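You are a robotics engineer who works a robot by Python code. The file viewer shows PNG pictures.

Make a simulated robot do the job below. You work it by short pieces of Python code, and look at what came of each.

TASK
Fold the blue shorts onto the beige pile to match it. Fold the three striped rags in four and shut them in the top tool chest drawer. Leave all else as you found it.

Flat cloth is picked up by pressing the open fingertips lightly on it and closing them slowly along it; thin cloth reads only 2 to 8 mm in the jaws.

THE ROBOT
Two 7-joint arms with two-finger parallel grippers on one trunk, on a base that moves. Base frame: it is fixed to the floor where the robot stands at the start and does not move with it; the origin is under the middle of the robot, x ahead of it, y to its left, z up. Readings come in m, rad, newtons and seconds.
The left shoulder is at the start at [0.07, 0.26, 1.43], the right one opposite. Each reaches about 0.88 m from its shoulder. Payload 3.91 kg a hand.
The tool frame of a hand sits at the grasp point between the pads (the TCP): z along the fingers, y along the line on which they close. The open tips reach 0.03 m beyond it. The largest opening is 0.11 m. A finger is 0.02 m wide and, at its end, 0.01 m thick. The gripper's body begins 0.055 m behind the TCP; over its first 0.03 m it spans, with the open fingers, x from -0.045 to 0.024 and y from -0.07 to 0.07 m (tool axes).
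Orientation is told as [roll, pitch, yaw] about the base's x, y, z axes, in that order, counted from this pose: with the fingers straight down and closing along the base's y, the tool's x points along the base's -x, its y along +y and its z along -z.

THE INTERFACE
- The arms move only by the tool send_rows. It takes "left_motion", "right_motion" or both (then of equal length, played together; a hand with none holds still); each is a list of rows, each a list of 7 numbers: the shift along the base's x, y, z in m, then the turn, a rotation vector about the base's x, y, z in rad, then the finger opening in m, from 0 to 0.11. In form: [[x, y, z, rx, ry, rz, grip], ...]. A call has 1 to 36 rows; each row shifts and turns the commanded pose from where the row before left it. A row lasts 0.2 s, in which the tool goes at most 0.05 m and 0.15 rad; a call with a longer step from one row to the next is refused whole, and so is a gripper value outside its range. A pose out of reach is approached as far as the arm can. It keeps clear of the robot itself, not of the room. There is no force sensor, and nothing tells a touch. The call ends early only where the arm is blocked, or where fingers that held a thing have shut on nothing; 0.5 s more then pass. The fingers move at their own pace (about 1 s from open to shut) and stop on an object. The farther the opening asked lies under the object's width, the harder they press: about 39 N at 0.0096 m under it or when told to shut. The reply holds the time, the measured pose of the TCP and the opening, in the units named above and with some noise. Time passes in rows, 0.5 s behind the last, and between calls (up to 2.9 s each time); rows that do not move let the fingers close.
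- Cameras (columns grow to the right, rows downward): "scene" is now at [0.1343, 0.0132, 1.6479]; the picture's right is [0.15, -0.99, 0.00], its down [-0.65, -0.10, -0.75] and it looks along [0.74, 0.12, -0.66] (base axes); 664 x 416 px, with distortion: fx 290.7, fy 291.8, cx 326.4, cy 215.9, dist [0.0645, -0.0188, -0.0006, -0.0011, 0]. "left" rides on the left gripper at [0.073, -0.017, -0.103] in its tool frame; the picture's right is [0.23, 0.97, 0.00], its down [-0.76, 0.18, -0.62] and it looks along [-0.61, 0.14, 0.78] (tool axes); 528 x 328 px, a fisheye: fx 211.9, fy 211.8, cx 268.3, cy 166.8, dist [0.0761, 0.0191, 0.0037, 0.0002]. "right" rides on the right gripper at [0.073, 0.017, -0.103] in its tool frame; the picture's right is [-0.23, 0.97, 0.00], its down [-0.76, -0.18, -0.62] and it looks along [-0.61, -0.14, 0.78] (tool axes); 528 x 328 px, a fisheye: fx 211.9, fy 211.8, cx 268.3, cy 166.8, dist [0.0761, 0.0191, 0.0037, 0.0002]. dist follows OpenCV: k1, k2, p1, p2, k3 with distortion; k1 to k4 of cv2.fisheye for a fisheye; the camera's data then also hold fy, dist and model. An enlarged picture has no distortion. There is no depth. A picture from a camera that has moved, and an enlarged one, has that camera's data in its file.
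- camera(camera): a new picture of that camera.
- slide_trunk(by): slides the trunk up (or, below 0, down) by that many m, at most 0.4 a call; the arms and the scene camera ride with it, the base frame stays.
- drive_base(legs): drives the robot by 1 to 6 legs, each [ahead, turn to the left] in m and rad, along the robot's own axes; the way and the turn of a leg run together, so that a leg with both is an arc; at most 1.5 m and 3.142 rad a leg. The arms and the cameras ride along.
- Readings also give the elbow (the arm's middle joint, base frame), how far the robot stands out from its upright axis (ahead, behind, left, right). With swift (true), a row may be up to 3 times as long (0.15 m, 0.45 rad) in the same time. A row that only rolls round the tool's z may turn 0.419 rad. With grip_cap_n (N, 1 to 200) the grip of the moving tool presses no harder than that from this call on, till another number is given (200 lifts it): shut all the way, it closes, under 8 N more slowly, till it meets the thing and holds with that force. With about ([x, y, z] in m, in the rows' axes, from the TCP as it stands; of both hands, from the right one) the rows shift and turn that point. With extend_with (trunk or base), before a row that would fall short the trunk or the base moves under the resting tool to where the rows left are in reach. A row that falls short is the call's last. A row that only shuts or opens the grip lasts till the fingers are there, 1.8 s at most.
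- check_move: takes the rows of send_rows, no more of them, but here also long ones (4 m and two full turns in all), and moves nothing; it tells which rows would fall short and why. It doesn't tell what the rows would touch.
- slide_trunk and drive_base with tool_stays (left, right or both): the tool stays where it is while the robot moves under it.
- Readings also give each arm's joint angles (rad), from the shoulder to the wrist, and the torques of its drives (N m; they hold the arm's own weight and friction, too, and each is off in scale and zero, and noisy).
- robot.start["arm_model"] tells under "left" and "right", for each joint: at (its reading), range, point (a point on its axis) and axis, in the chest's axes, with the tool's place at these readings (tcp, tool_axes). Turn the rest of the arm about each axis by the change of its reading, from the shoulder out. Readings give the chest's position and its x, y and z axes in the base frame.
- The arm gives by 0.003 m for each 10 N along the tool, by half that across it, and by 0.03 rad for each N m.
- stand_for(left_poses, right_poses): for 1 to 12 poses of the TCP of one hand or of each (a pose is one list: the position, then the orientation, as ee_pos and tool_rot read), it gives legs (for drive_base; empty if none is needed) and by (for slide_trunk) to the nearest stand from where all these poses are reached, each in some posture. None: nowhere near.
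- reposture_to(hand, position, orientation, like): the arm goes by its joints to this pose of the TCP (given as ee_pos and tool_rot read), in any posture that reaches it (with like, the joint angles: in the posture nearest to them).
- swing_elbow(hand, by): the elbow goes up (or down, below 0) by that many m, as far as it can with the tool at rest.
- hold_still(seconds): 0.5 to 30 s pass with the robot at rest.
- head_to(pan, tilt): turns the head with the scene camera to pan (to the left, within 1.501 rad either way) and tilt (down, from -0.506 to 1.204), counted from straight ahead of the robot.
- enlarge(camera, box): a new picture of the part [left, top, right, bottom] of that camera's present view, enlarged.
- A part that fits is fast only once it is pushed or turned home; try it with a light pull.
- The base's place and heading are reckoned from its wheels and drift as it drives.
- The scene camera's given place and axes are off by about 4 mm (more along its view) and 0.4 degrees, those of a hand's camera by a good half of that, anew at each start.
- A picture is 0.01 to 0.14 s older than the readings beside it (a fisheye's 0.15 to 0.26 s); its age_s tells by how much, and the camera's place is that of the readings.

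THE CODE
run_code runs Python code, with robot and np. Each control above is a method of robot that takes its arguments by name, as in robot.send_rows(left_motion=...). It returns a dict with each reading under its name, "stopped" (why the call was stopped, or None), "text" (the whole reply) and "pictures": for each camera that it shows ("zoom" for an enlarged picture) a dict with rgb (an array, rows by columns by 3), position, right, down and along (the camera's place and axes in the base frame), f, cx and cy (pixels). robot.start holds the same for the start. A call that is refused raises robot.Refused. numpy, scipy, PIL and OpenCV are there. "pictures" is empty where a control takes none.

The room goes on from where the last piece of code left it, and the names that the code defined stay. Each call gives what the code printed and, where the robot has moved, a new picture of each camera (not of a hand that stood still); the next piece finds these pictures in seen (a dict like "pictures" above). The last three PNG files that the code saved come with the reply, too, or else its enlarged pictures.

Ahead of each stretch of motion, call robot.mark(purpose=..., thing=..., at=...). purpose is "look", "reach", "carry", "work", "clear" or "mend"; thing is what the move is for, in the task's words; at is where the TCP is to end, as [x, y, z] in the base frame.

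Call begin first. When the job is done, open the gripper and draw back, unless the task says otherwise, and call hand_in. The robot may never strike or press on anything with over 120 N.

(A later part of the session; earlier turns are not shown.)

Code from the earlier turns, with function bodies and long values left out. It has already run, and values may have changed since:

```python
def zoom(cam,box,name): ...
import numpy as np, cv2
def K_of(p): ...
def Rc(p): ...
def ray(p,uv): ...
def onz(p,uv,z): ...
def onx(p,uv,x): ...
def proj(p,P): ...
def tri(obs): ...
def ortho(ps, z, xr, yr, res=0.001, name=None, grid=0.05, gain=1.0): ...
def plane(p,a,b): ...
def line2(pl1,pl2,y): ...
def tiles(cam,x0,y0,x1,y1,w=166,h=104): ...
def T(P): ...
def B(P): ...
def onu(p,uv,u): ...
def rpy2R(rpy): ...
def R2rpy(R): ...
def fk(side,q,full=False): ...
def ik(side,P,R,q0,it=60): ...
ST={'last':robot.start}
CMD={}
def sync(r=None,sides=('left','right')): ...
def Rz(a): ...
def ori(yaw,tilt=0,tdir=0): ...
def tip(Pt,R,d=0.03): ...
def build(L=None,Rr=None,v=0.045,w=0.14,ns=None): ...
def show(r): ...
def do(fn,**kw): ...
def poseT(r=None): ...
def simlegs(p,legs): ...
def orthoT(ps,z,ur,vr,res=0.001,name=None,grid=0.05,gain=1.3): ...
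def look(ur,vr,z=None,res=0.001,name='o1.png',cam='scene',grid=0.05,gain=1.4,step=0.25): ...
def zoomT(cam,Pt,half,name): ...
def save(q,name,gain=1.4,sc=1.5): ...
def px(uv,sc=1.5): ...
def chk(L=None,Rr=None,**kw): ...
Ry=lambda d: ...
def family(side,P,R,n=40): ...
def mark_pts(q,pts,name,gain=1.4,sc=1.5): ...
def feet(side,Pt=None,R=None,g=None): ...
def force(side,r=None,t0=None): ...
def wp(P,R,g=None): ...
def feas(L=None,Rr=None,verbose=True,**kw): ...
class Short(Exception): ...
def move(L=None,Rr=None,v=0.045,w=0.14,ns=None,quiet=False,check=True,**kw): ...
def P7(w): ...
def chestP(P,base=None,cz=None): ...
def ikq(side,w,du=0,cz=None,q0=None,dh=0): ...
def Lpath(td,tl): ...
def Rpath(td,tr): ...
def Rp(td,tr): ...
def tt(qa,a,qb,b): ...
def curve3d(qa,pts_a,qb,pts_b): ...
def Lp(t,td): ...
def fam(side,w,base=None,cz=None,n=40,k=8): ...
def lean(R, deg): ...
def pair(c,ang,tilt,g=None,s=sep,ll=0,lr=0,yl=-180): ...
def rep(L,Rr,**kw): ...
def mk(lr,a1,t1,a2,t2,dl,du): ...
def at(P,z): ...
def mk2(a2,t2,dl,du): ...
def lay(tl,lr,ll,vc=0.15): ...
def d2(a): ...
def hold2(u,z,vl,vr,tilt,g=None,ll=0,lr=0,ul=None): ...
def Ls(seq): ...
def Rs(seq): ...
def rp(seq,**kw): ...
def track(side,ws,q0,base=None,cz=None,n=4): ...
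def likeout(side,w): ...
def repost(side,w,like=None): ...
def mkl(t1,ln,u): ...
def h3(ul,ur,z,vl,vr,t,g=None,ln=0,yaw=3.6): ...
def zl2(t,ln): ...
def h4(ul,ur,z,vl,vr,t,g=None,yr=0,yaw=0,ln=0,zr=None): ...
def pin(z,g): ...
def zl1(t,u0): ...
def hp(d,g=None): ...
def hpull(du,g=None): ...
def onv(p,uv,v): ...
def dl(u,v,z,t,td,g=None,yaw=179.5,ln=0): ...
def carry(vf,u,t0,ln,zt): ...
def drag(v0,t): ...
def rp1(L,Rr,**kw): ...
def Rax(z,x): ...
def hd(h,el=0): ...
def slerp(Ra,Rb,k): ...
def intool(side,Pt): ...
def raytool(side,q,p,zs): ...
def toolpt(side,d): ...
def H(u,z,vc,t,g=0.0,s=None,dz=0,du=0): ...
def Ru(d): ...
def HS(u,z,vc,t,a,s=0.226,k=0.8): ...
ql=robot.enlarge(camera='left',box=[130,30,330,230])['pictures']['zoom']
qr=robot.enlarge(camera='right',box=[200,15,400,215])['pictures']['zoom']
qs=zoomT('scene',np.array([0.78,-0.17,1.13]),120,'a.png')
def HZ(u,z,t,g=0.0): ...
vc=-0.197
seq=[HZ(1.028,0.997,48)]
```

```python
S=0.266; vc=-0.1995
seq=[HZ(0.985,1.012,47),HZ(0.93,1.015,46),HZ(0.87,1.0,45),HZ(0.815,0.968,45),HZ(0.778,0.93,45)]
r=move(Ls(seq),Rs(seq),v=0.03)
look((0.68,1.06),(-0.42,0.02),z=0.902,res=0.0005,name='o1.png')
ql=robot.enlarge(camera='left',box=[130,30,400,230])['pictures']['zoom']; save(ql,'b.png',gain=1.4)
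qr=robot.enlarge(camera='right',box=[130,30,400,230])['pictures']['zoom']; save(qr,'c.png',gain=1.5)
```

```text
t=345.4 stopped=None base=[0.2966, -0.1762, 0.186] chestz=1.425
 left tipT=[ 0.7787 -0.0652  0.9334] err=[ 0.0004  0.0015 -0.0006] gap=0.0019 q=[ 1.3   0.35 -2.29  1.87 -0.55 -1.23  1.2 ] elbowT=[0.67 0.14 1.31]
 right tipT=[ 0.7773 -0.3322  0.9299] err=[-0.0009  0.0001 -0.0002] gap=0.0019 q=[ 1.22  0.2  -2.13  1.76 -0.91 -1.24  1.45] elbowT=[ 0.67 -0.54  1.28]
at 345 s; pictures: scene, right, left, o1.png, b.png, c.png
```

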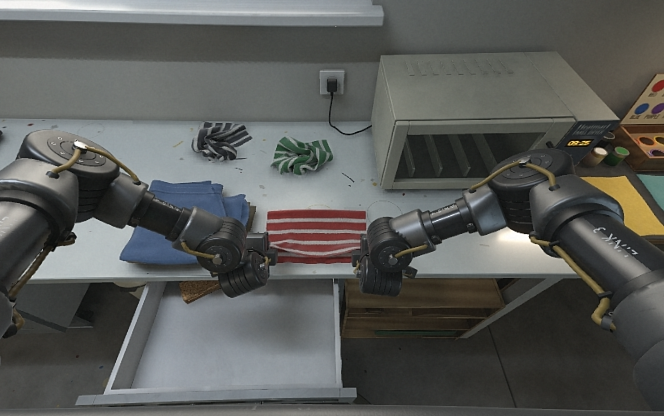

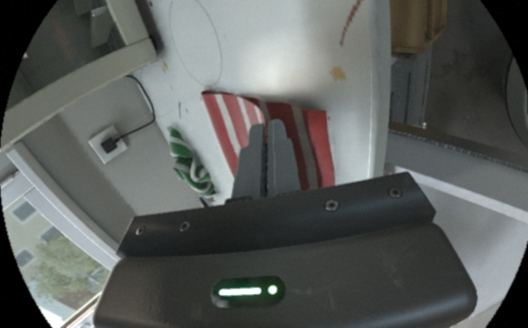

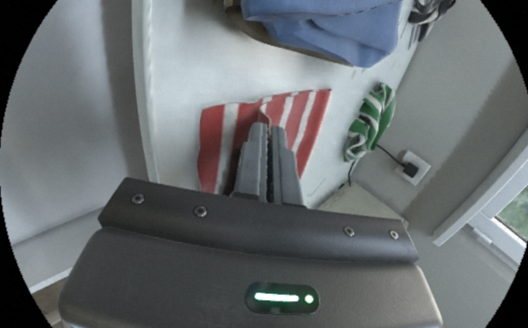

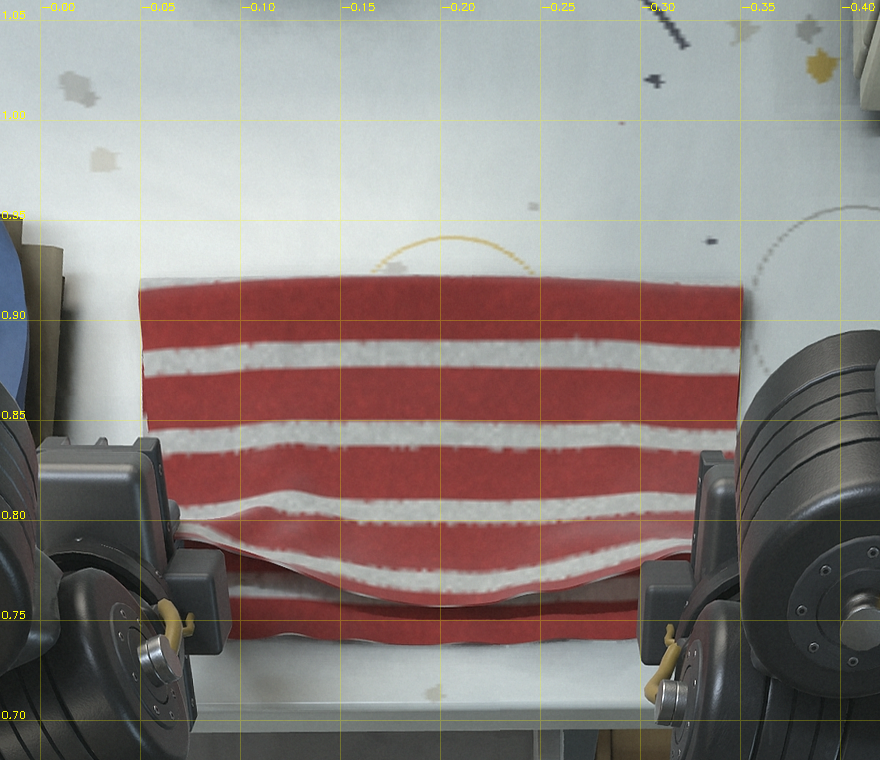

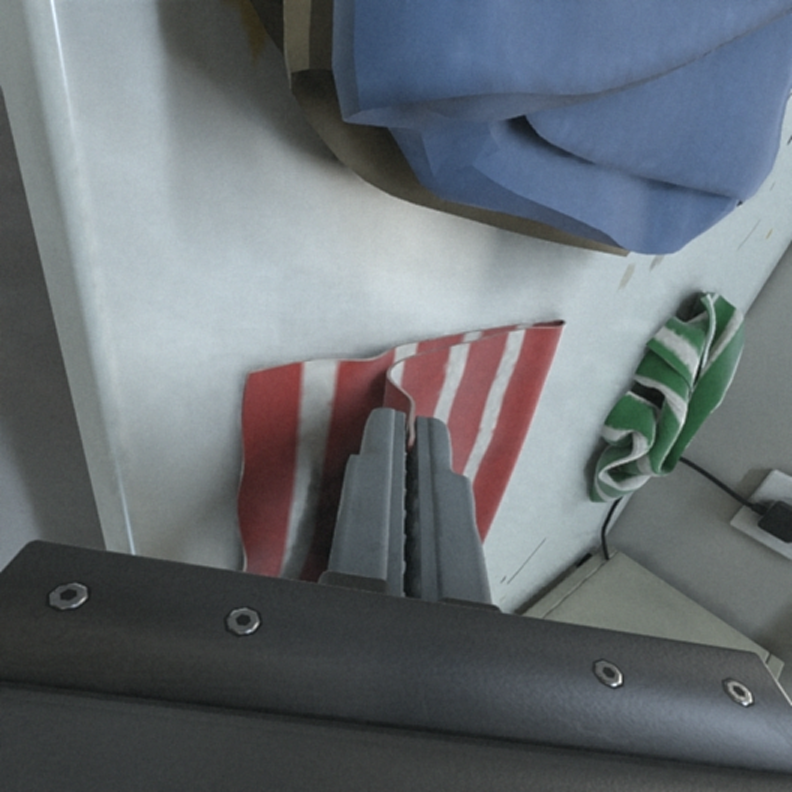

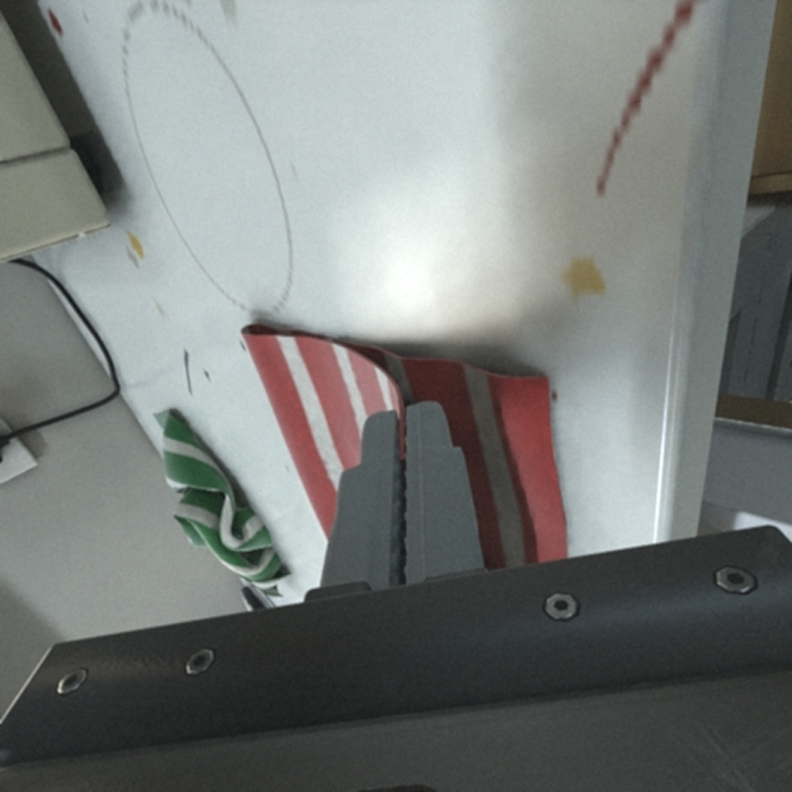

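```python
S=0.273
seq=[H(0.760,0.919,vc,47,du=-0.007),H(0.759,0.919,vc,47,g=0.014,du=-0.007),H(0.725,0.921,vc,47,g=0.016,du=-0.007,s=0.285)]
print(rp(seq))
r=move(Ls(seq),Rs(seq),v=0.02)
look((0.68,1.06),(-0.42,0.02),z=0.902,res=0.0005,name='o1.png')
ql=robot.enlarge(camera='left',box=[130,30,400,230])['pictures']['zoom']; save(ql,'b.png',gain=1.4)
qr=robot.enlarge(camera='right',box=[130,30,400,230])['pictures']['zoom']; save(qr,'c.png',gain=1.5)
```

```text
every row is in reach
t=347.6 stopped=None base=[0.2966, -0.1762, 0.186] chestz=1.425
 left tipT=[ 0.7192 -0.056   0.9206] err=[ 0.001   0.0013 -0.0004] gap=0.0155 q=[ 1.25  0.33 -2.41  1.98 -0.42 -1.43  1.2 ] elbowT=[0.66 0.13 1.29]
 right tipT=[ 0.7239 -0.3418  0.921 ] err=[-0.0011 -0.0001  0.    ] gap=0.0152 q=[ 1.03  0.28 -1.98  1.86 -1.03 -1.48  1.42] elbowT=[ 0.64 -0.57  1.22]
at 348 s; pictures: scene, right, left, o1.png, b.png, c.png
```

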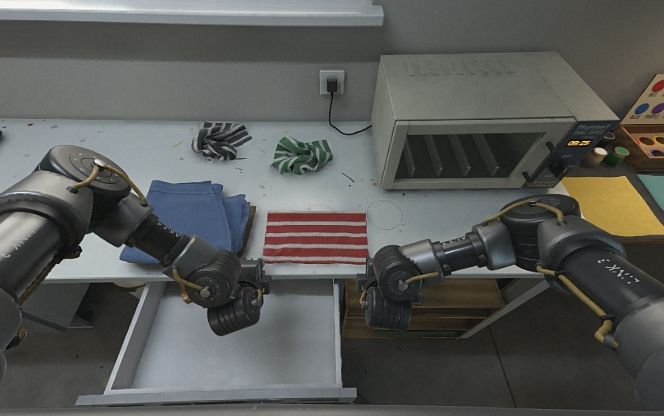

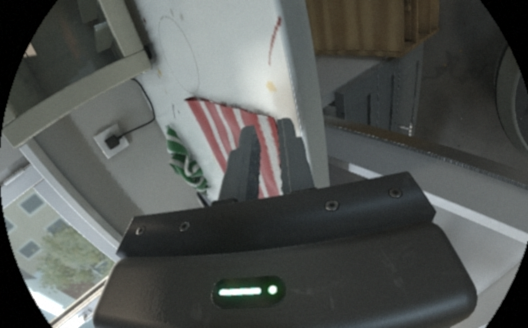

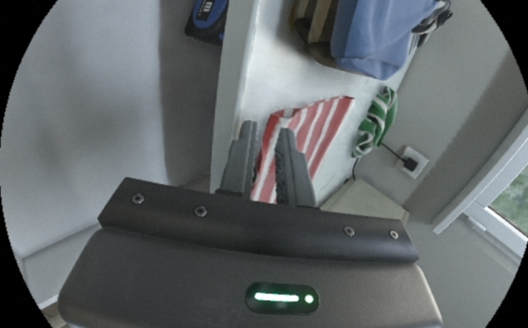

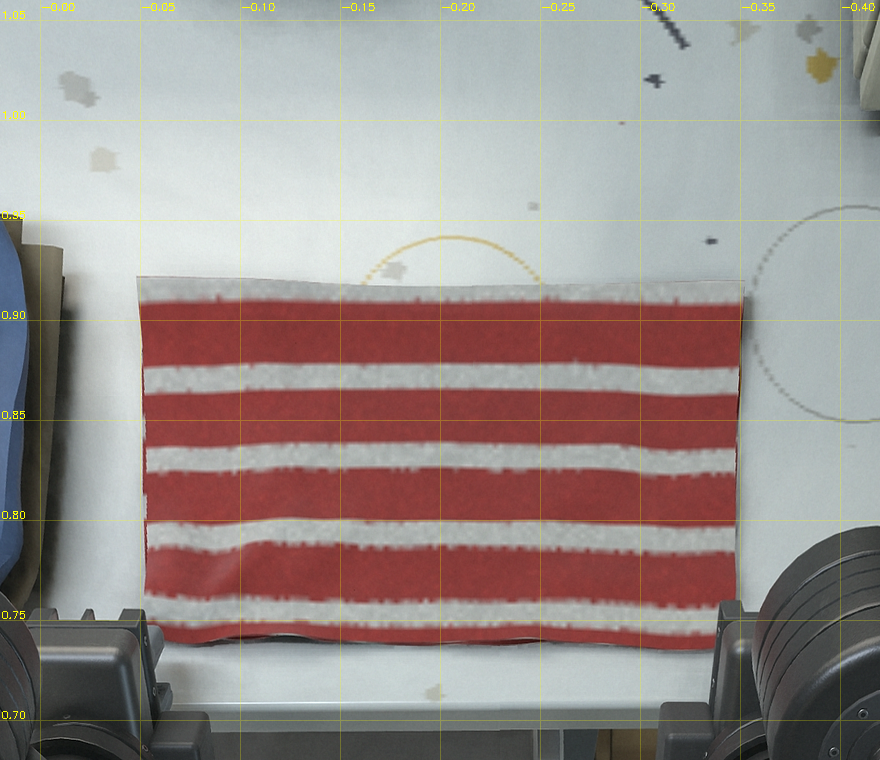

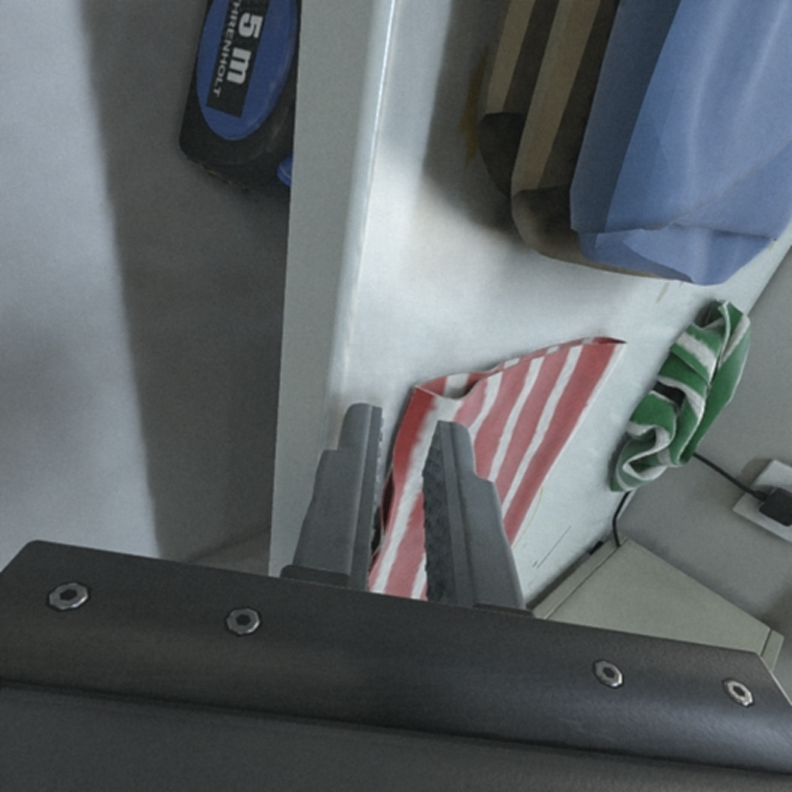

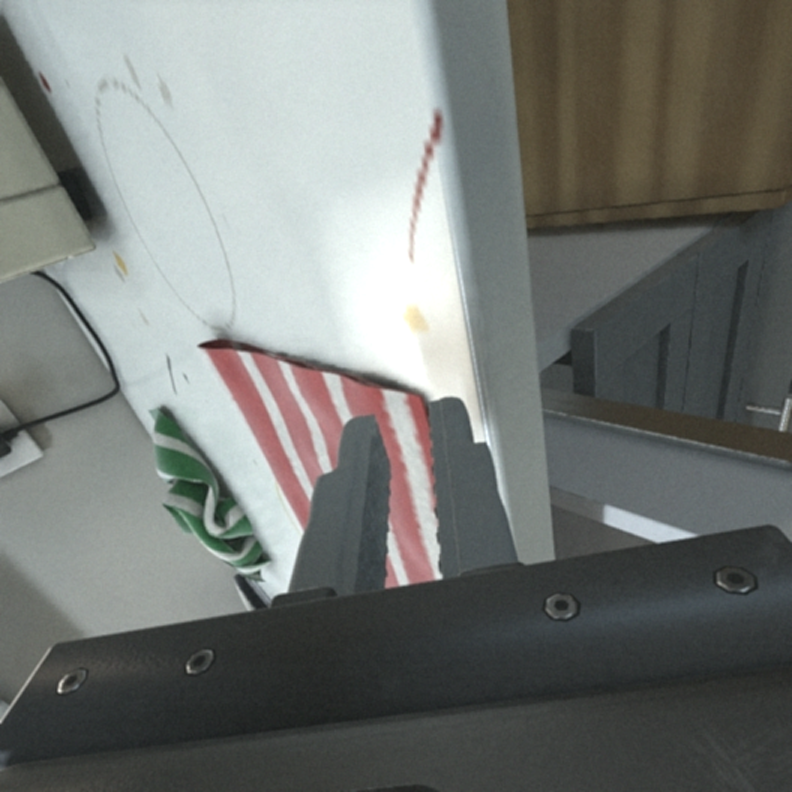

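```python
def PR(c,ang,tilt,g,s,ll,lr):
    return pair(c,ang,tilt,g,s,ll,lr)
w=PR([0.827,-0.2,0.9],180,0,0.05,0.125,25,-10)
for x in w: print(T(x[0]).round(3),T(x[1][:,2]).round(2),T(x[1][:,0]).round(2))
for ll,lr in [(25,-10),(20,-5),(15,0),(10,10),(30,-15),(22,-14)]:
    seq=[PR([0.77,-0.2,0.98],120,25,0.04,0.22,ll*0.5,lr*0.5),PR([0.82,-0.2,0.97],160,8,0.05,0.14,ll,lr),PR([0.827,-0.2,0.93],180,0,0.05,0.125,ll,lr),PR([0.827,-0.2,0.9],180,0,0.05,0.125,ll,lr),PR([0.82,-0.2,1.07],180,0,0.05,0.125,ll,lr)]
    print(ll,lr,rp(seq,w=0.15,v=0.05)[:420])
```

```text
[ 0.752 -0.2    0.927] [ 0.42  0.   -0.91] [-0.91  0.   -0.42]
[ 0.884 -0.2    0.93 ] [ 0.17 -0.   -0.98] [ 0.98 -0.    0.17]
25 -10 every row is in reach
20 -5 left hand would fall short: row 18 (row 18: joint 6 at its end; short by 0.007 m and 0.0 rad; AP)
right hand would fall short: row 14 (row 14: the arm would meet the robot's body; short by 0.007 m and 0.0 rad; AP)
15 0 left hand would fall short: row 5, 6, 7, 8, 9, 10, 11, 17, 18, 19 (row 5: the arm would meet the robot's body; short by 0.006 m and 0.052 rad; AP)
right hand would fall short: row 14, 15 (row 14: the arm would meet the robot's body; short by 0.004 m and 0.035 rad; AP)
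10 10 left hand would fall short: row 5, 6, 7, 8, 9, 10, 11, 17, 18, 19 (row 5: the arm would meet the robot's body; short by 0.013 m and 0.087 rad; AP)
right hand would fall short: row 12, 13, 14, 15 (row 12: joint 3 at its end; short by 0.017 m and 0.122 rad; AP)
30 -15 every row is in reach
22 -14 every row is in reach
at 348 s; pictures: scene
```

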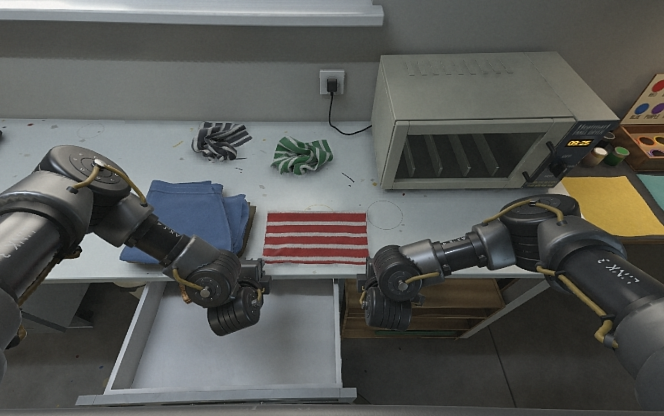

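```python
ll,lr=26,-12; s2=0.125; Cm=np.array([0.827,-0.200,0.9])
app=[PR([0.77,-0.2,0.98],120,25,0.04,0.22,ll*0.5,lr*0.5),PR([0.82,-0.2,0.97],160,8,0.05,0.14,ll,lr),PR(at(Cm,0.93),180,0,0.05,s2,ll,lr)]
car=[PR(at(Cm,0.9),180,0,0,s2,ll,lr),PR([0.82,-0.2,1.06],180,0,0,s2,ll,lr),PR([0.76,-0.17,1.07],135,0,0,s2,ll,lr),PR([0.68,-0.14,1.05],90,0,0,s2,ll,lr),PR([0.68,-0.14,0.90],90,0,0,s2,ll,lr),PR([0.61,-0.14,0.83],90,0,0,s2,ll,lr),PR([0.55,-0.14,0.78],90,0,0,s2,ll,lr)]
print(rp(app+car,v=0.1,w=0.3))
look((0.40,0.76),(-0.32,0.32),z=0.76,res=0.0008,name='o1.png')
```

```text
left hand would fall short: row 13, 14, 15, 16, 17, 18, 19, 21 (row 13: the arm would meet the robot's body; short by 0.028 m and 0.244 rad; AP)
right hand would fall short: row 9, 16, 18, 21 (row 9: joint 2, 3 at its end; short by 0.008 m and 0.0 rad; AP)
at 348 s; pictures: scene, o1.png
```

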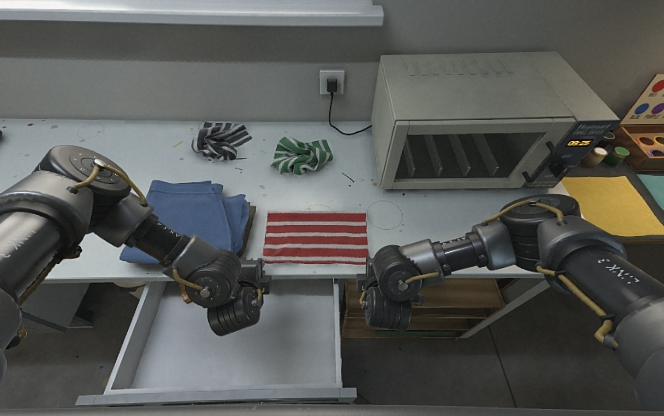

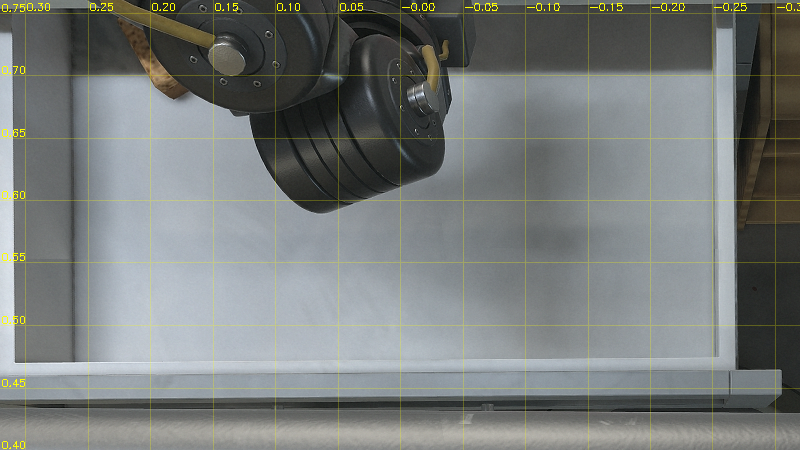

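```python
def mk(ll,lr,ll2,lr2,s2=0.125,vc=-0.14,t=0):
    app=[PR([0.77,-0.2,0.98],120,25,0.04,0.22,ll*0.5,lr*0.5),PR([0.82,-0.2,0.97],160,8,0.05,0.14,ll,lr),PR(at(Cm,0.9),180,0,0.05,s2,ll,lr)]
    lm,rm=(ll+ll2)/2,(lr+lr2)/2
    car=[PR([0.80,-0.2,1.06],172,0,0,s2,ll,lr),PR([0.75,-0.17,1.07],135,t/2,0,s2,lm,rm),PR([0.68,vc,1.05],90,t,0,s2,ll2,lr2),PR([0.68,vc,0.90],90,t,0,s2,ll2,lr2),PR([0.55,vc,0.78],90,0,0,s2,ll2,lr2)]
    return app,car
for a in [(26,-12,26,-12),(30,-10,30,-10),(28,-8,26,-4),(28,-10,24,0),(28,-10,20,5),(28,-10,15,10),(25,-10,25,-5)]:
    app,car=mk(*a)
    n=len(build(Ls(app+car),Rs(app+car),v=0.055,w=0.17)[0]['left'])
    print(a,n,rp(app+car,v=0.055,w=0.17)[:420])
```

```text
(26, -12, 26, -12) 31 left hand would fall short: row 17, 18, 19, 20, 21, 22, 23, 24, 25, 26, 27, 31 (row 17: the arm would meet the robot's body; short by 0.02 m and 0.175 rad; AP)
right hand would fall short: row 22, 23, 24, 25, 26, 27, 31 (row 22: the arm would meet the other arm; short by 0.02 m and 0.14 rad; AP)
(30, -10, 30, -10) 31 left hand would fall short: row 17, 18, 19, 20, 21, 22, 23, 24, 25, 26, 27, 28, 31 (row 17: the arm would meet the robot's body; short by 0.012 m and 0.105 rad; AP)
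right hand would fall short: row 23, 24, 25, 26, 27 (row 23: the arm would meet the other arm; short by 0.013 m and 0.087 rad; AP)
(28, -8, 26, -4) 31 left hand would fall short: row 17, 18, 19, 20, 21, 22, 23, 24, 25, 26, 27, 28, 29, 30, 31 (row 17: the arm would meet the robot's body; short by 0.016 m and 0.14 rad; AP)
right hand would fall short: row 23, 24, 25, 26, 27, 28, 29, 30, 31 (row 23: the arm would meet the other arm; short by 0.011 m and 0.087 rad; AP)
(28, -10, 24, 0) 31 left hand would fall short: row 17, 18, 19, 20, 21, 22, 23, 24, 25, 26, 27, 28, 31 (row 17: the arm would meet the robot's body; short by 0.016 m and 0.14 rad; AP)
right hand would fall short: row 24, 25, 26, 27 (row 24: the arm would meet the other arm; short by 0.024 m and 0.175 rad; AP)
(28, -10, 20, 5) 31 left hand would fall short: row 17, 18, 19, 20, 21, 22, 23, 24, 25, 26, 27, 31 (row 17: the arm would meet the robot's body; short by 0.018 m and 0.157 rad; AP)
right hand would fall short: row 24, 25, 26 (row 24: the arm would meet the other arm; short by 0.004 m and 0.035 rad; AP)
(28, -10, 15, 10) 31 left hand would fall short: row 17, 18, 19, 20, 21, 22, 23, 24, 25, 26, 27 (row 17: the arm would meet the robot's body; short by 0.018 m and 0.157 rad; AP)
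right hand would fall short: row 25, 26 (row 25: the arm would meet the other arm; short by 0.044 m and 0.0 rad; AP)
(25, -10, 25, -5) 31 left hand would fall short: row 17, 18, 19, 20, 21, 22, 23, 24, 25, 26, 27, 31 (row 17: the arm would meet the robot's body; short by 0.021 m and 0.192 rad; AP)
right hand would fall short: row 22, 23, 24, 25, 26 (row 22: the arm would meet the other arm; short by 0.009 m and 0.07 rad; AP)
at 348 s; pictures: scene
```

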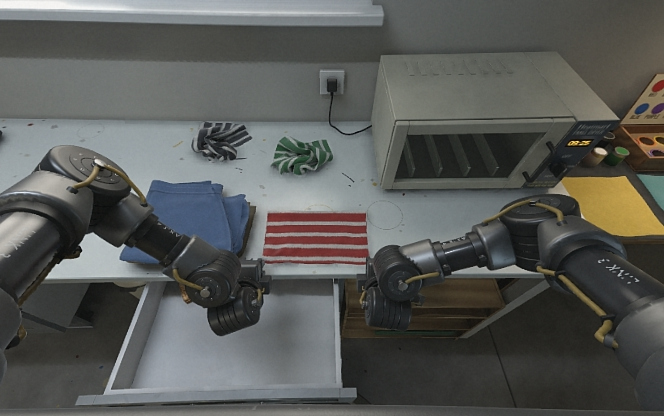

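```python
last=ST['last']
qL=np.array(last['left_joint angles']); qR=np.array(last['right_joint angles'])
np.set_printoptions(precision=2,suppress=True,linewidth=150)
app,car=mk(26,-12,20,0)
cur=(tuple(CMD['left']),tuple(CMD['right']))
print(track('left',Ls([cur]+app+car),qL)); print(track('right',Rs([cur]+app+car),qR))
def mk2(ll,lr,ll2,lr2,s2=0.125,vc=-0.14,t=0,u1=0.83,a1=165,z1=1.04):
    app=[PR([0.77,-0.2,0.98],120,25,0.04,0.22,ll*0.5,lr*0.5),PR([0.82,-0.2,0.97],160,8,0.05,0.14,ll,lr),PR(at(Cm,0.9),180,0,0.05,s2,ll,lr)]
    lm,rm=(ll+ll2)/2,(lr+lr2)/2
    car=[PR([u1,-0.19,z1],a1,0,0,s2,ll,lr),PR([0.80,-0.17,1.05],125,t/2,0,s2,lm,rm),PR([0.75,vc,1.05],90,t,0,s2,ll2,lr2),PR([0.68,vc,1.03],90,t,0,s2,ll2,lr2),PR([0.68,vc,0.90],90,t,0,s2,ll2,lr2),PR([0.55,vc,0.78],90,0,0,s2,ll2,lr2)]
    return app,car
for a in [(26,-12,26,-12),(28,-10,26,-4),(28,-10,20,5),(28,-10,15,10)]:
  for t in (0,15):
    app,car=mk2(*a,t=t)
    n=len(build(Ls(app+car),Rs(app+car),v=0.055,w=0.17)[0]['left'])
    print(a,t,n,rp(app+car,v=0.055,w=0.17)[:420])
```

```text
[[ 1.22  0.32 -2.36  1.98 -0.64 -1.45  1.38  0.41  0.36 -0.15  0.  ]
 [ 0.09  0.1  -0.41  2.08 -0.64 -1.71 -0.05  0.13  0.28 -0.37  0.  ]
 [ 0.29  0.11 -0.72  1.87 -0.26 -1.64  0.61  0.2   0.28 -0.36  0.  ]
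 [ 0.38  0.12 -0.95  1.61 -0.05 -1.46  1.    0.23  0.28 -0.35  0.  ]
 [ 0.35  0.02 -0.73  2.06 -0.01 -1.93  0.61  0.22  0.25 -0.35  0.  ]
 [ 0.22 -0.01 -0.43  2.23  0.43 -1.99 -0.68  0.18  0.24 -0.36  3.  ]
 [ 0.24 -0.11 -0.1   2.17  0.36 -1.99 -1.69  0.19  0.22 -0.36 12.18]
 [ 0.06 -0.19 -0.01  1.8   0.51 -1.9  -2.03  0.12  0.19 -0.37  7.79]
 [-0.22 -0.38  0.34  1.75  0.28 -1.52 -2.28  0.02  0.13 -0.35  4.36]]
[[ 1.03  0.29 -1.98  1.87 -0.96 -1.48  1.35  0.38 -0.34 -0.2   0.  ]
 [ 1.24  0.28 -1.69  1.61 -1.08 -0.69  0.67  0.42 -0.34 -0.12  0.  ]
 [ 1.32 -0.09 -1.75  0.9  -1.1  -0.27 -0.25  0.43 -0.2  -0.1   0.  ]
 [ 1.   -0.28 -0.91  0.35 -0.79 -0.9  -1.62  0.38 -0.13 -0.18  0.  ]
 [ 0.73 -0.38 -0.16  1.18 -0.92 -1.91 -1.78  0.33 -0.11 -0.24  0.08]
 [ 0.64 -0.27 -0.61  1.47  0.12 -1.99 -1.82  0.31 -0.14 -0.27  4.07]
 [ 0.42 -0.23 -0.73  1.81  0.17 -1.99 -0.95  0.24 -0.15 -0.32  8.5 ]
 [ 0.27 -0.18 -0.76  1.5   0.26 -1.82 -1.05  0.19 -0.17 -0.35  4.98]
 [ 0.03 -0.07 -0.95  1.44  0.28 -1.51 -0.9   0.1  -0.21 -0.37  0.  ]]
(26, -12, 26, -12) 0 33 left hand would fall short: row 16, 17, 18, 19, 20, 21, 22, 23, 24, 25, 26, 27, 28, 33 (row 16: the arm would meet the robot's body; short by 0.003 m and 0.035 rad; AP)
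right hand would fall short: row 24, 25, 26, 27, 28, 33 (row 24: the arm would meet the other arm; short by 0.019 m and 0.14 rad; AP)
(26, -12, 26, -12) 15 33 left hand would fall short: row 17, 18, 19, 20, 21, 22, 23, 24, 25, 26, 33 (row 17: the arm would meet the robot's body; short by 0.013 m and 0.157 rad; AP)
right hand would fall short: row 22, 33 (row 22: the arm would meet the other arm; short by 0.006 m and 0.035 rad; AP)
(28, -10, 26, -4) 0 33 left hand would fall short: row 16, 17, 18, 19, 20, 21, 22, 23, 24, 25, 26, 27, 28, 29, 33 (row 16: the arm would meet the robot's body; short by 0.006 m and 0.07 rad; AP)
right hand would fall short: row 25, 26, 27, 28 (row 25: the arm would meet the other arm; short by 0.03 m and 0.0 rad; AP)
(28, -10, 26, -4) 15 33 left hand would fall short: row 18, 19, 20, 21, 22, 23, 24, 25, 26, 27, 28, 29, 30, 33 (row 18: the arm would meet the robot's body; short by 0.013 m and 0.14 rad; AP)
right hand would fall short: row 25, 26, 27, 28, 29, 30, 31, 32, 33 (row 25: the arm would meet the other arm; short by 0.035 m and 0.0 rad; AP)
(28, -10, 20, 5) 0 33 left hand would fall short: row 17, 18, 19, 20, 21, 22, 23, 24, 25, 26, 27, 28, 29, 33 (row 17: the arm would meet the robot's body; short by 0.012 m and 0.14 rad; AP)
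right hand would fall short: row 27, 28 (row 27: the arm would meet the other arm; short by 0.015 m and 0.0 rad; AP)
(28, -10, 20, 5) 15 33 left hand would fall short: row 17, 18, 19, 20, 21, 22, 23, 24, 25, 26, 27, 28, 29, 30, 31, 32, 33 (row 17: the arm would meet the robot's body; short by 0.008 m and 0.087 rad; AP)
(28, -10, 15, 10) 0 33 left hand would fall short: row 16, 17, 18, 19, 20, 21, 22, 23, 24, 25, 26, 27, 28, 29, 30, 31, 32, 33 (row 16: the arm would meet the robot's body; short by 0.008 m and 0.087 rad; AP)
right hand would fall short: row 27, 28, 29, 30, 31 (row 27: the arm would meet the other arm; short by 0.008 m and 0.0 rad; AP)
(28, -10, 15, 10) 15 33 left hand would fall short: row 17, 18, 19, 20, 21, 22, 23, 24, 25, 26, 27, 28, 29, 31, 32, 33 (row 17: the arm would meet the robot's body; short by 0.015 m and 0.175 rad; AP)
at 348 s; pictures: scene
```

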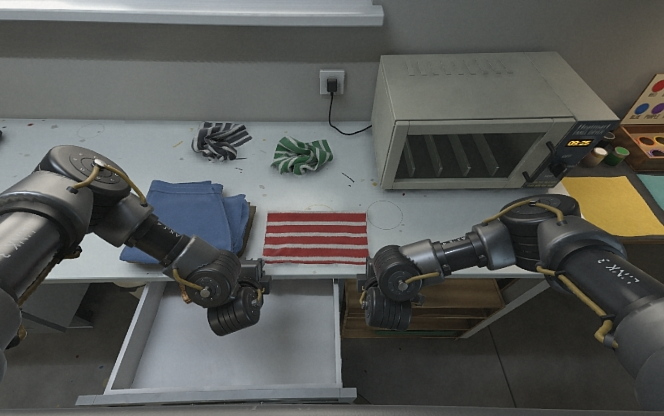

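```python
app,car=mk2(26,-12,20,0)
for w in [app[-1],car[0],car[2],car[-1]]:
    print(fam('left',w[0],k=5)); print(fam('right',w[1],k=4)); print()
```

```text
[[ 0.29 -0.07 -0.93  1.51  1.05 -1.37 -0.11  0.19  0.21 -0.35]
 [ 0.21 -0.23 -0.72  1.48  1.21 -1.22 -0.5   0.17  0.15 -0.35]
 [ 0.42  0.13 -0.91  1.59 -0.49 -1.45  1.41  0.24  0.28 -0.34]
 [ 0.88  0.14 -1.45  1.47 -1.22 -1.1   2.61  0.36  0.28 -0.24]
 [ 1.41 -0.15 -2.39  1.55 -0.84 -0.59 -2.98  0.43  0.18 -0.08]]
[[ 0.78 -0.27 -0.57  0.66 -0.34 -1.26 -2.21  0.34 -0.14 -0.24]
 [ 0.97 -0.27 -0.85  0.39 -0.77 -0.96 -1.67  0.38 -0.14 -0.18]
 [ 0.99 -0.27 -0.88  0.37 -0.78 -0.94 -1.65  0.38 -0.13 -0.18]
 [ 1.02 -0.29 -0.95  0.31 -0.81 -0.85 -1.58  0.38 -0.13 -0.17]]

[[ 0.28 -0.06 -0.49  1.98 -0.12 -1.81  0.36  0.2   0.22 -0.36]
 [ 0.41  0.1  -0.83  1.97  0.52 -1.82  0.1   0.24  0.28 -0.34]
 [ 1.43  0.22 -1.8   1.91 -1.29 -0.67  2.96  0.44  0.31 -0.06]
 [ 1.44  0.22 -1.81  1.91 -1.28 -0.66  2.96  0.44  0.31 -0.06]
 [ 1.49  0.2  -1.89  1.92 -1.21 -0.64  2.98  0.44  0.31 -0.04]]
[[ 0.77 -0.3  -0.55  1.09  0.16 -1.75 -2.43  0.34 -0.13 -0.24]
 [ 1.43 -0.25 -1.69  0.67 -1.33 -0.21 -0.39  0.42 -0.14 -0.05]
 [ 1.47 -0.26 -1.85  0.72 -1.27 -0.08 -0.3   0.43 -0.13 -0.04]
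 [ 1.55 -0.28 -2.07  0.81 -1.15  0.11 -0.15  0.43 -0.13 -0.02]]

[[ 1.12  0.6  -1.18  1.79 -1.45 -0.18  1.07  0.37  0.45 -0.13]
 [ 1.36  0.64 -1.59  1.83 -1.15 -0.06  1.15  0.38  0.46 -0.07]
 [ 1.38  0.64 -1.62  1.84 -1.13 -0.06  1.15  0.39  0.46 -0.06]
 [ 1.41  0.64 -1.68  1.84 -1.08 -0.04  1.16  0.39  0.46 -0.05]
 [ 1.63  0.59 -2.04  1.87 -0.81  0.03  1.25  0.4   0.45  0.  ]]
[[ 1.59 -0.11 -1.91  1.42 -1.23  0.07  1.54  0.44 -0.19 -0.  ]
 [ 1.61 -0.12 -1.94  1.43 -1.2   0.09  1.55  0.44 -0.19  0.  ]
 [ 1.62 -0.12 -1.97  1.43 -1.17  0.11  1.56  0.44 -0.19  0.01]
 [ 1.66 -0.14 -2.03  1.45 -1.11  0.14  1.59  0.44 -0.18  0.02]]

[[-0.08  0.29 -0.29  1.64 -1.24 -0.95 -0.02  0.07  0.36 -0.37]
 [ 0.26  0.62 -1.06  1.7  -0.87 -0.66  0.37  0.17  0.46 -0.31]
 [ 0.38  0.65 -1.28  1.71 -0.76 -0.61  0.46  0.2   0.47 -0.29]
 [ 0.61  0.66 -1.66  1.73 -0.58 -0.54  0.61  0.25  0.47 -0.26]
 [ 0.9   0.57 -2.15  1.74 -0.33 -0.47  0.82  0.32  0.44 -0.22]]
[[ 0.03 -0.06 -0.93  1.44  0.14 -1.51 -0.78  0.1  -0.21 -0.38]
 [ 0.   -0.19 -0.95  1.34  0.98 -1.44 -1.59  0.09 -0.16 -0.37]
 [ 0.64 -0.04 -1.57  1.27 -1.23 -0.89  1.14  0.29 -0.21 -0.3 ]
 [ 0.88 -0.13 -2.03  1.32 -1.05 -0.58  1.46  0.35 -0.18 -0.25]]
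at 348 s; pictures: none, as the robot has not moved
```

```python
def mk3(ll,lr,ll2,lr2,s2=0.125,vc=-0.14,t=0,u1=0.82,a1=165,z1=1.05,zz=1.0,tt_=10):
    app=[PR([0.75,-0.2,zz],95,tt_,0.04,0.25,ll*0.2,0),PR([0.81,-0.2,zz],150,0,0.05,0.15,ll*0.7,lr*0.7),PR(at(Cm,0.9),180,0,0.05,s2,ll,lr)]
    lm,rm=(ll+ll2)/2,(lr+lr2)/2
    car=[PR([u1,-0.19,z1],a1,0,0,s2,ll,lr),PR([0.76,-0.17,1.05],125,t/2,0,s2,lm,rm),PR([0.68,vc,1.03],90,t,0,s2,ll2,lr2),PR([0.68,vc,0.90],90,t,0,s2,ll2,lr2),PR([0.55,vc,0.78],90,0,0,s2,ll2,lr2)]
    return app,car
for a in [(26,-12,26,-12),(20,-10,20,-10),(20,-8,16,0),(14,-4,10,4)]:
  for zz,t_ in ((1.0,10),(1.05,0)):
    app,car=mk3(*a,zz=zz,tt_=t_)
    n=len(build(Ls(app+car),Rs(app+car),v=0.06,w=0.18)[0]['left'])
    print(a,zz,n,rp(app+car,v=0.06,w=0.18)[:420])
```

```text
(26, -12, 26, -12) 1.0 31 right hand would fall short: row 14, 31 (row 14: joint 2, 3 at its end; short by 0.008 m and 0.035 rad; AP)
(26, -12, 26, -12) 1.05 32 right hand would fall short: row 4, 5, 6, 7, 8, 9, 10, 32 (row 4: joint 6 at its end; short by 0.008 m and 0.035 rad; AP)
(20, -10, 20, -10) 1.0 30 left hand would fall short: row 16, 17, 18, 19, 20, 21, 22, 23, 24, 25, 30 (row 16: the arm would meet the robot's body; short by 0.009 m and 0.017 rad; AP)
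right hand would fall short: row 12, 13, 21, 25 (row 12: the arm would meet the other arm; short by 0.005 m and 0.017 rad; AP)
(20, -10, 20, -10) 1.05 31 right hand would fall short: row 4, 5, 6, 7, 8, 9, 10 (row 4: joint 6 at its end; short by 0.008 m and 0.035 rad; AP)
(20, -8, 16, 0) 1.0 30 left hand would fall short: row 16, 17, 18, 19, 20, 21, 22, 23, 24, 25 (row 16: the arm would meet the robot's body; short by 0.009 m and 0.017 rad; AP)
right hand would fall short: row 12, 13, 14, 22 (row 12: the arm would meet the other arm; short by 0.01 m and 0.052 rad; AP)
(20, -8, 16, 0) 1.05 31 right hand would fall short: row 4, 5, 6, 7, 8, 9, 10, 12, 13, 14, 15, 16, 17, 18, 20, 21, 22, 23, 24, 25, 26, 27, 28, 29, 30, 31 (row 4: joint 6 at its end; short by 0.008 m and 0.035 rad; AP)
(14, -4, 10, 4) 1.0 30 left hand would fall short: row 14 (row 14: the arm would meet the other arm; short by 0.033 m and 0.052 rad; AP)
right hand would fall short: row 12, 13, 14 (row 12: the arm would meet the other arm; short by 0.035 m and 0.175 rad; AP)
(14, -4, 10, 4) 1.05 31 right hand would fall short: row 4, 5, 6, 7, 8, 9, 10, 11, 12, 13, 14, 15, 16, 17, 18, 20, 21, 22, 23, 24, 25, 26, 27, 28, 29, 30, 31 (row 4: joint 6 at its end; short by 0.008 m and 0.035 rad; AP)
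at 348 s; pictures: scene
```

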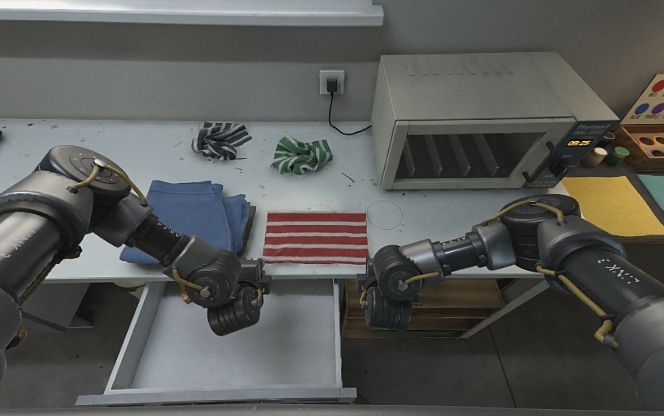

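```python
for a in [(30,-15,28,-9),(29,-15,26,-8),(28,-14,26,-8),(30,-16,30,-12),(28,-15,22,-4)]:
    app,car=mk3(*a)
    n=len(build(Ls(app+car),Rs(app+car),v=0.05,w=0.15)[0]['left'])
    print(a,n,rp(app+car,v=0.052,w=0.16)[:420])
```

```text
(30, -15, 28, -9) 37 every row is in reach
(29, -15, 26, -8) 37 every row is in reach
(28, -14, 26, -8) 37 every row is in reach
(30, -16, 30, -12) 37 right hand would fall short: row 35 (row 35: the arm would meet the robot's body; short by 0.021 m and 0.0 rad; AP)
(28, -15, 22, -4) 37 every row is in reach
at 348 s; pictures: scene
```

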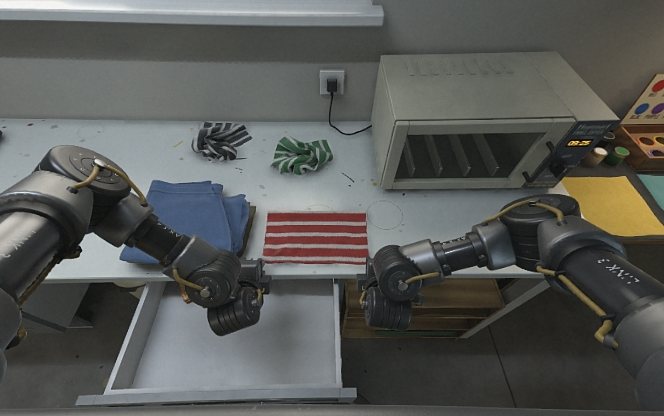

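```python
ll,lr,ll2,lr2=28,-14,26,-8
app,car=mk3(ll,lr,ll2,lr2)
Cm=np.array([0.828,-0.200,0.9])
seq=app[:2]+[PR(at(Cm,0.93),180,0,0.05,s2,ll,lr)]
robot.mark(purpose='reach',thing='red striped rag',at=list(map(float,app[2][1][0])))
r=move(Ls(seq),Rs(seq),v=0.05,w=0.15)
PL=np.array([Cm[0]-s2/2,Cm[1],0.9025]); PRr=np.array([Cm[0]+s2/2,Cm[1],0.9005])
ql=robot.camera(camera='left')['pictures']['left']; qr=robot.camera(camera='right')['pictures']['right']
ql=robot.enlarge(camera='left',box=[120,20,420,220])['pictures']['zoom']; mark_pts(ql,feet('left',PL),'b.png')
qr=robot.enlarge(camera='right',box=[120,20,420,220])['pictures']['zoom']; mark_pts(qr,feet('right',PRr),'c.png')
```

```text
t=352.2 stopped=None base=[0.2966, -0.1762, 0.186] chestz=1.426
 left tipT=[ 0.77 -0.2   0.93] err=[ 0.  0. -0.] gap=0.0484 q=[ 1.1   0.1  -1.73  1.56 -1.25 -0.95  2.94] elbowT=[0.66 0.04 1.25]
 right tipT=[ 0.89 -0.2   0.93] err=[ 0. -0. -0.] gap=0.0502 q=[ 1.31 -0.34 -2.21  0.55 -0.93  0.09 -0.49] elbowT=[ 0.66 -0.34  1.32]
at 352 s; pictures: scene, right, left, b.png, c.png
```

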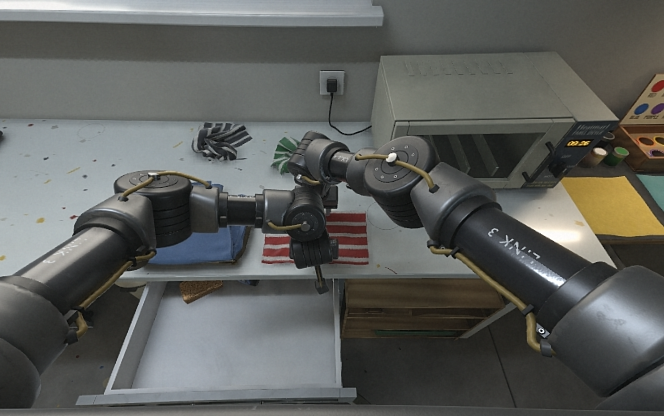

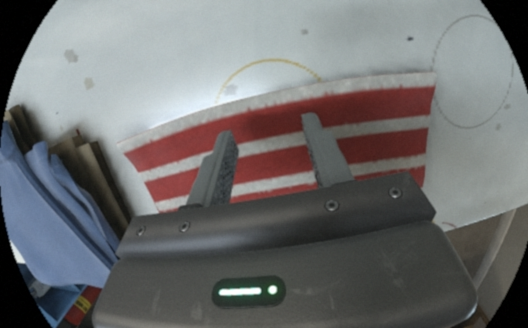

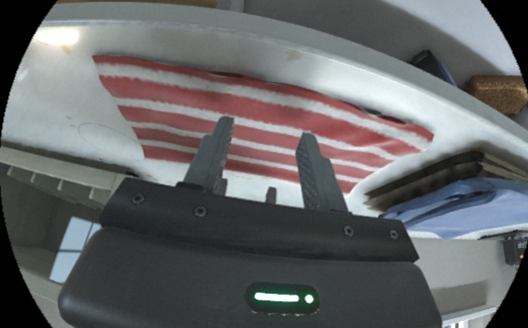

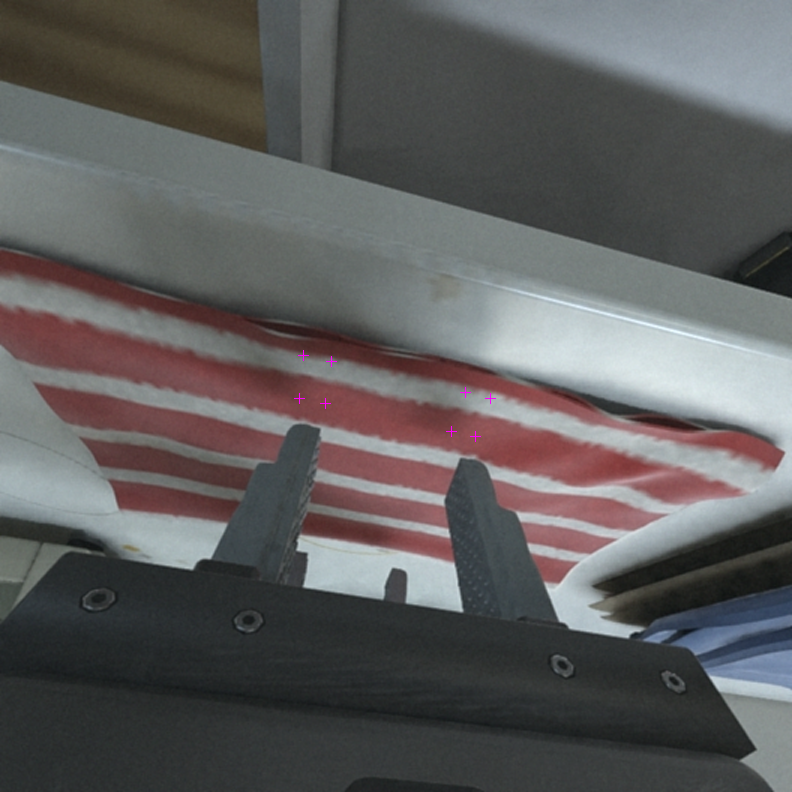

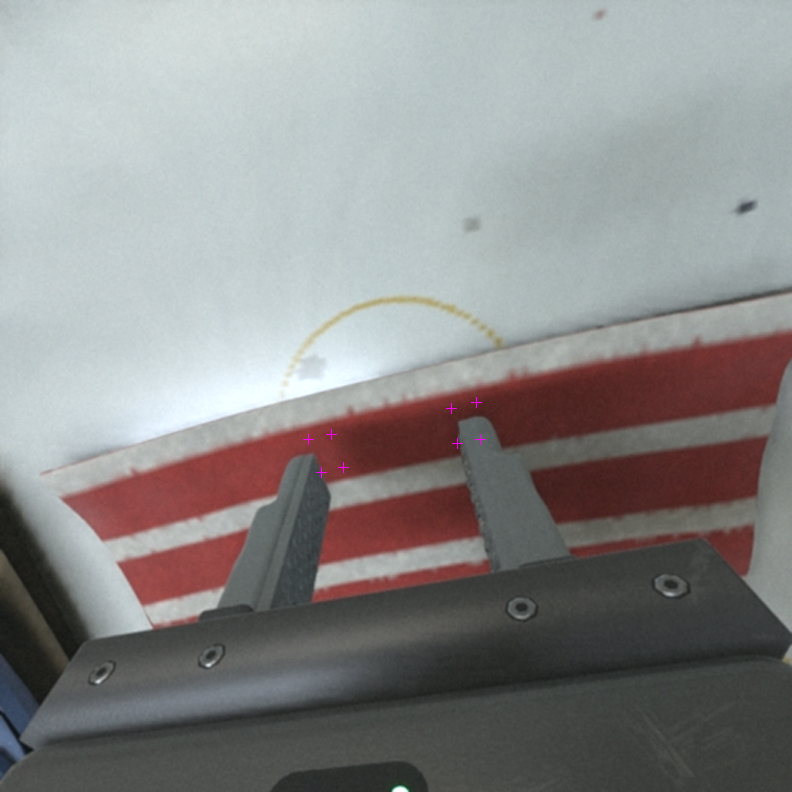

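```python
np.set_printoptions(precision=4,suppress=True,linewidth=150)
a=T(onz(seen['left'],(93,57),0.903)); b=T(onz(seen['left'],(434,136),0.903)); print(a,b,(a+b)/2)
a=T(onz(seen['right'],(118,143),0.908)); b=T(onz(seen['right'],(436,73),0.908)); print(a,b,(a+b)/2)
def PP(g,dz=0,vm=-0.200):
    L,Rr=PR([Cm[0],vm,0.9],180,0,g,s2,ll,lr)
    return (L[0]+np.array([0,0,0.0025+dz]),L[1],g),(Rr[0]+np.array([0,0,0.0005+dz]),Rr[1],g)
seq=[PP(0.05,0.008),PP(0.05)]
r=move(Ls(seq),Rs(seq),v=0.025)
```

```text
[ 0.7436 -0.3396  0.903 ] [ 0.748  -0.0487  0.903 ] [ 0.7458 -0.1941  0.903 ]
[ 0.9093 -0.0478  0.908 ] [ 0.9108 -0.3467  0.908 ] [ 0.9101 -0.1973  0.908 ]
t=353.1 stopped=None base=[0.2966, -0.1762, 0.186] chestz=1.426
 left tipT=[ 0.7672 -0.1995  0.9067] err=[0.0013 0.0009 0.004 ] gap=0.0484 q=[ 1.02  0.12 -1.68  1.5  -1.14 -1.01  2.77] elbowT=[0.65 0.05 1.22]
 right tipT=[ 0.8901 -0.1996  0.9043] err=[-0.0007  0.0003  0.0038] gap=0.0502 q=[ 1.25 -0.41 -2.48  0.43 -0.8   0.28 -0.36] elbowT=[ 0.64 -0.32  1.3 ]
at 353 s; pictures: scene, right, left
```

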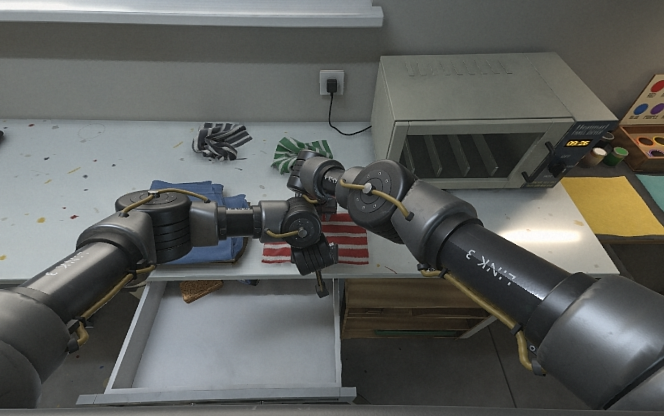

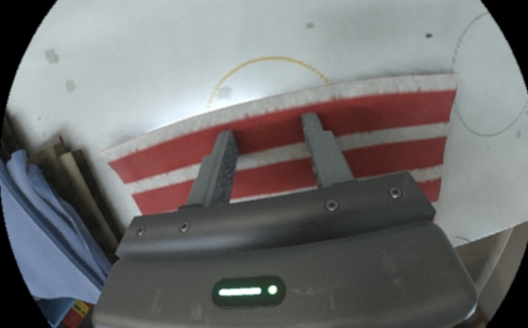

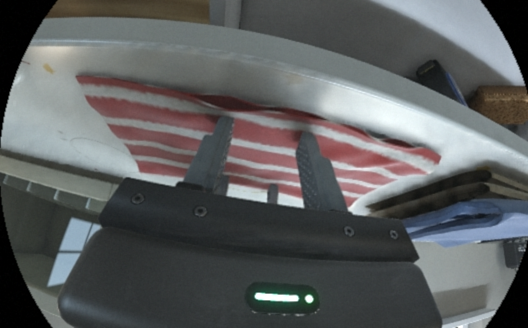

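```python
robot.mark(purpose='work',thing='red striped rag',at=list(map(float,PP(0,0.15)[1][0])))
seq=[PP(0.033,0.0003),PP(0.016,0.0006),PP(0.0,0.001)]
r=move(Ls(seq),Rs(seq))
seq=[PP(0.0,0.04)]
r=move(Ls(seq),Rs(seq),v=0.02)
```

```text
t=360.1 stopped=None base=[0.2966, -0.1762, 0.186] chestz=1.425
 left tipT=[ 0.7672 -0.1992  0.9068] err=[0.0013 0.0012 0.0032] gap=0.0050 q=[ 0.96  0.14 -1.57  1.5  -1.17 -1.06  2.7 ] elbowT=[0.64 0.05 1.21]
 right tipT=[ 0.8896 -0.1999  0.9045] err=[-0.0012 -0.      0.0029] gap=0.0071 q=[ 1.26 -0.41 -2.52  0.48 -0.77  0.28 -0.32] elbowT=[ 0.64 -0.32  1.3 ]
t=362.1 stopped=None base=[0.2966, -0.1762, 0.186] chestz=1.425
 left tipT=[ 0.7662 -0.1988  0.942 ] err=[ 0.0005  0.0014 -0.0005] gap=0.0050 q=[ 0.98  0.12 -1.49  1.57 -1.43 -1.06  2.88] elbowT=[0.64 0.05 1.22]
 right tipT=[ 0.8901 -0.1992  0.9405] err=[-0.0006  0.0008 -0.    ] gap=0.0022 q=[ 1.36 -0.34 -2.26  0.63 -0.91  0.13 -0.41] elbowT=[ 0.66 -0.34  1.33]
at 362 s; pictures: scene, right, left
```

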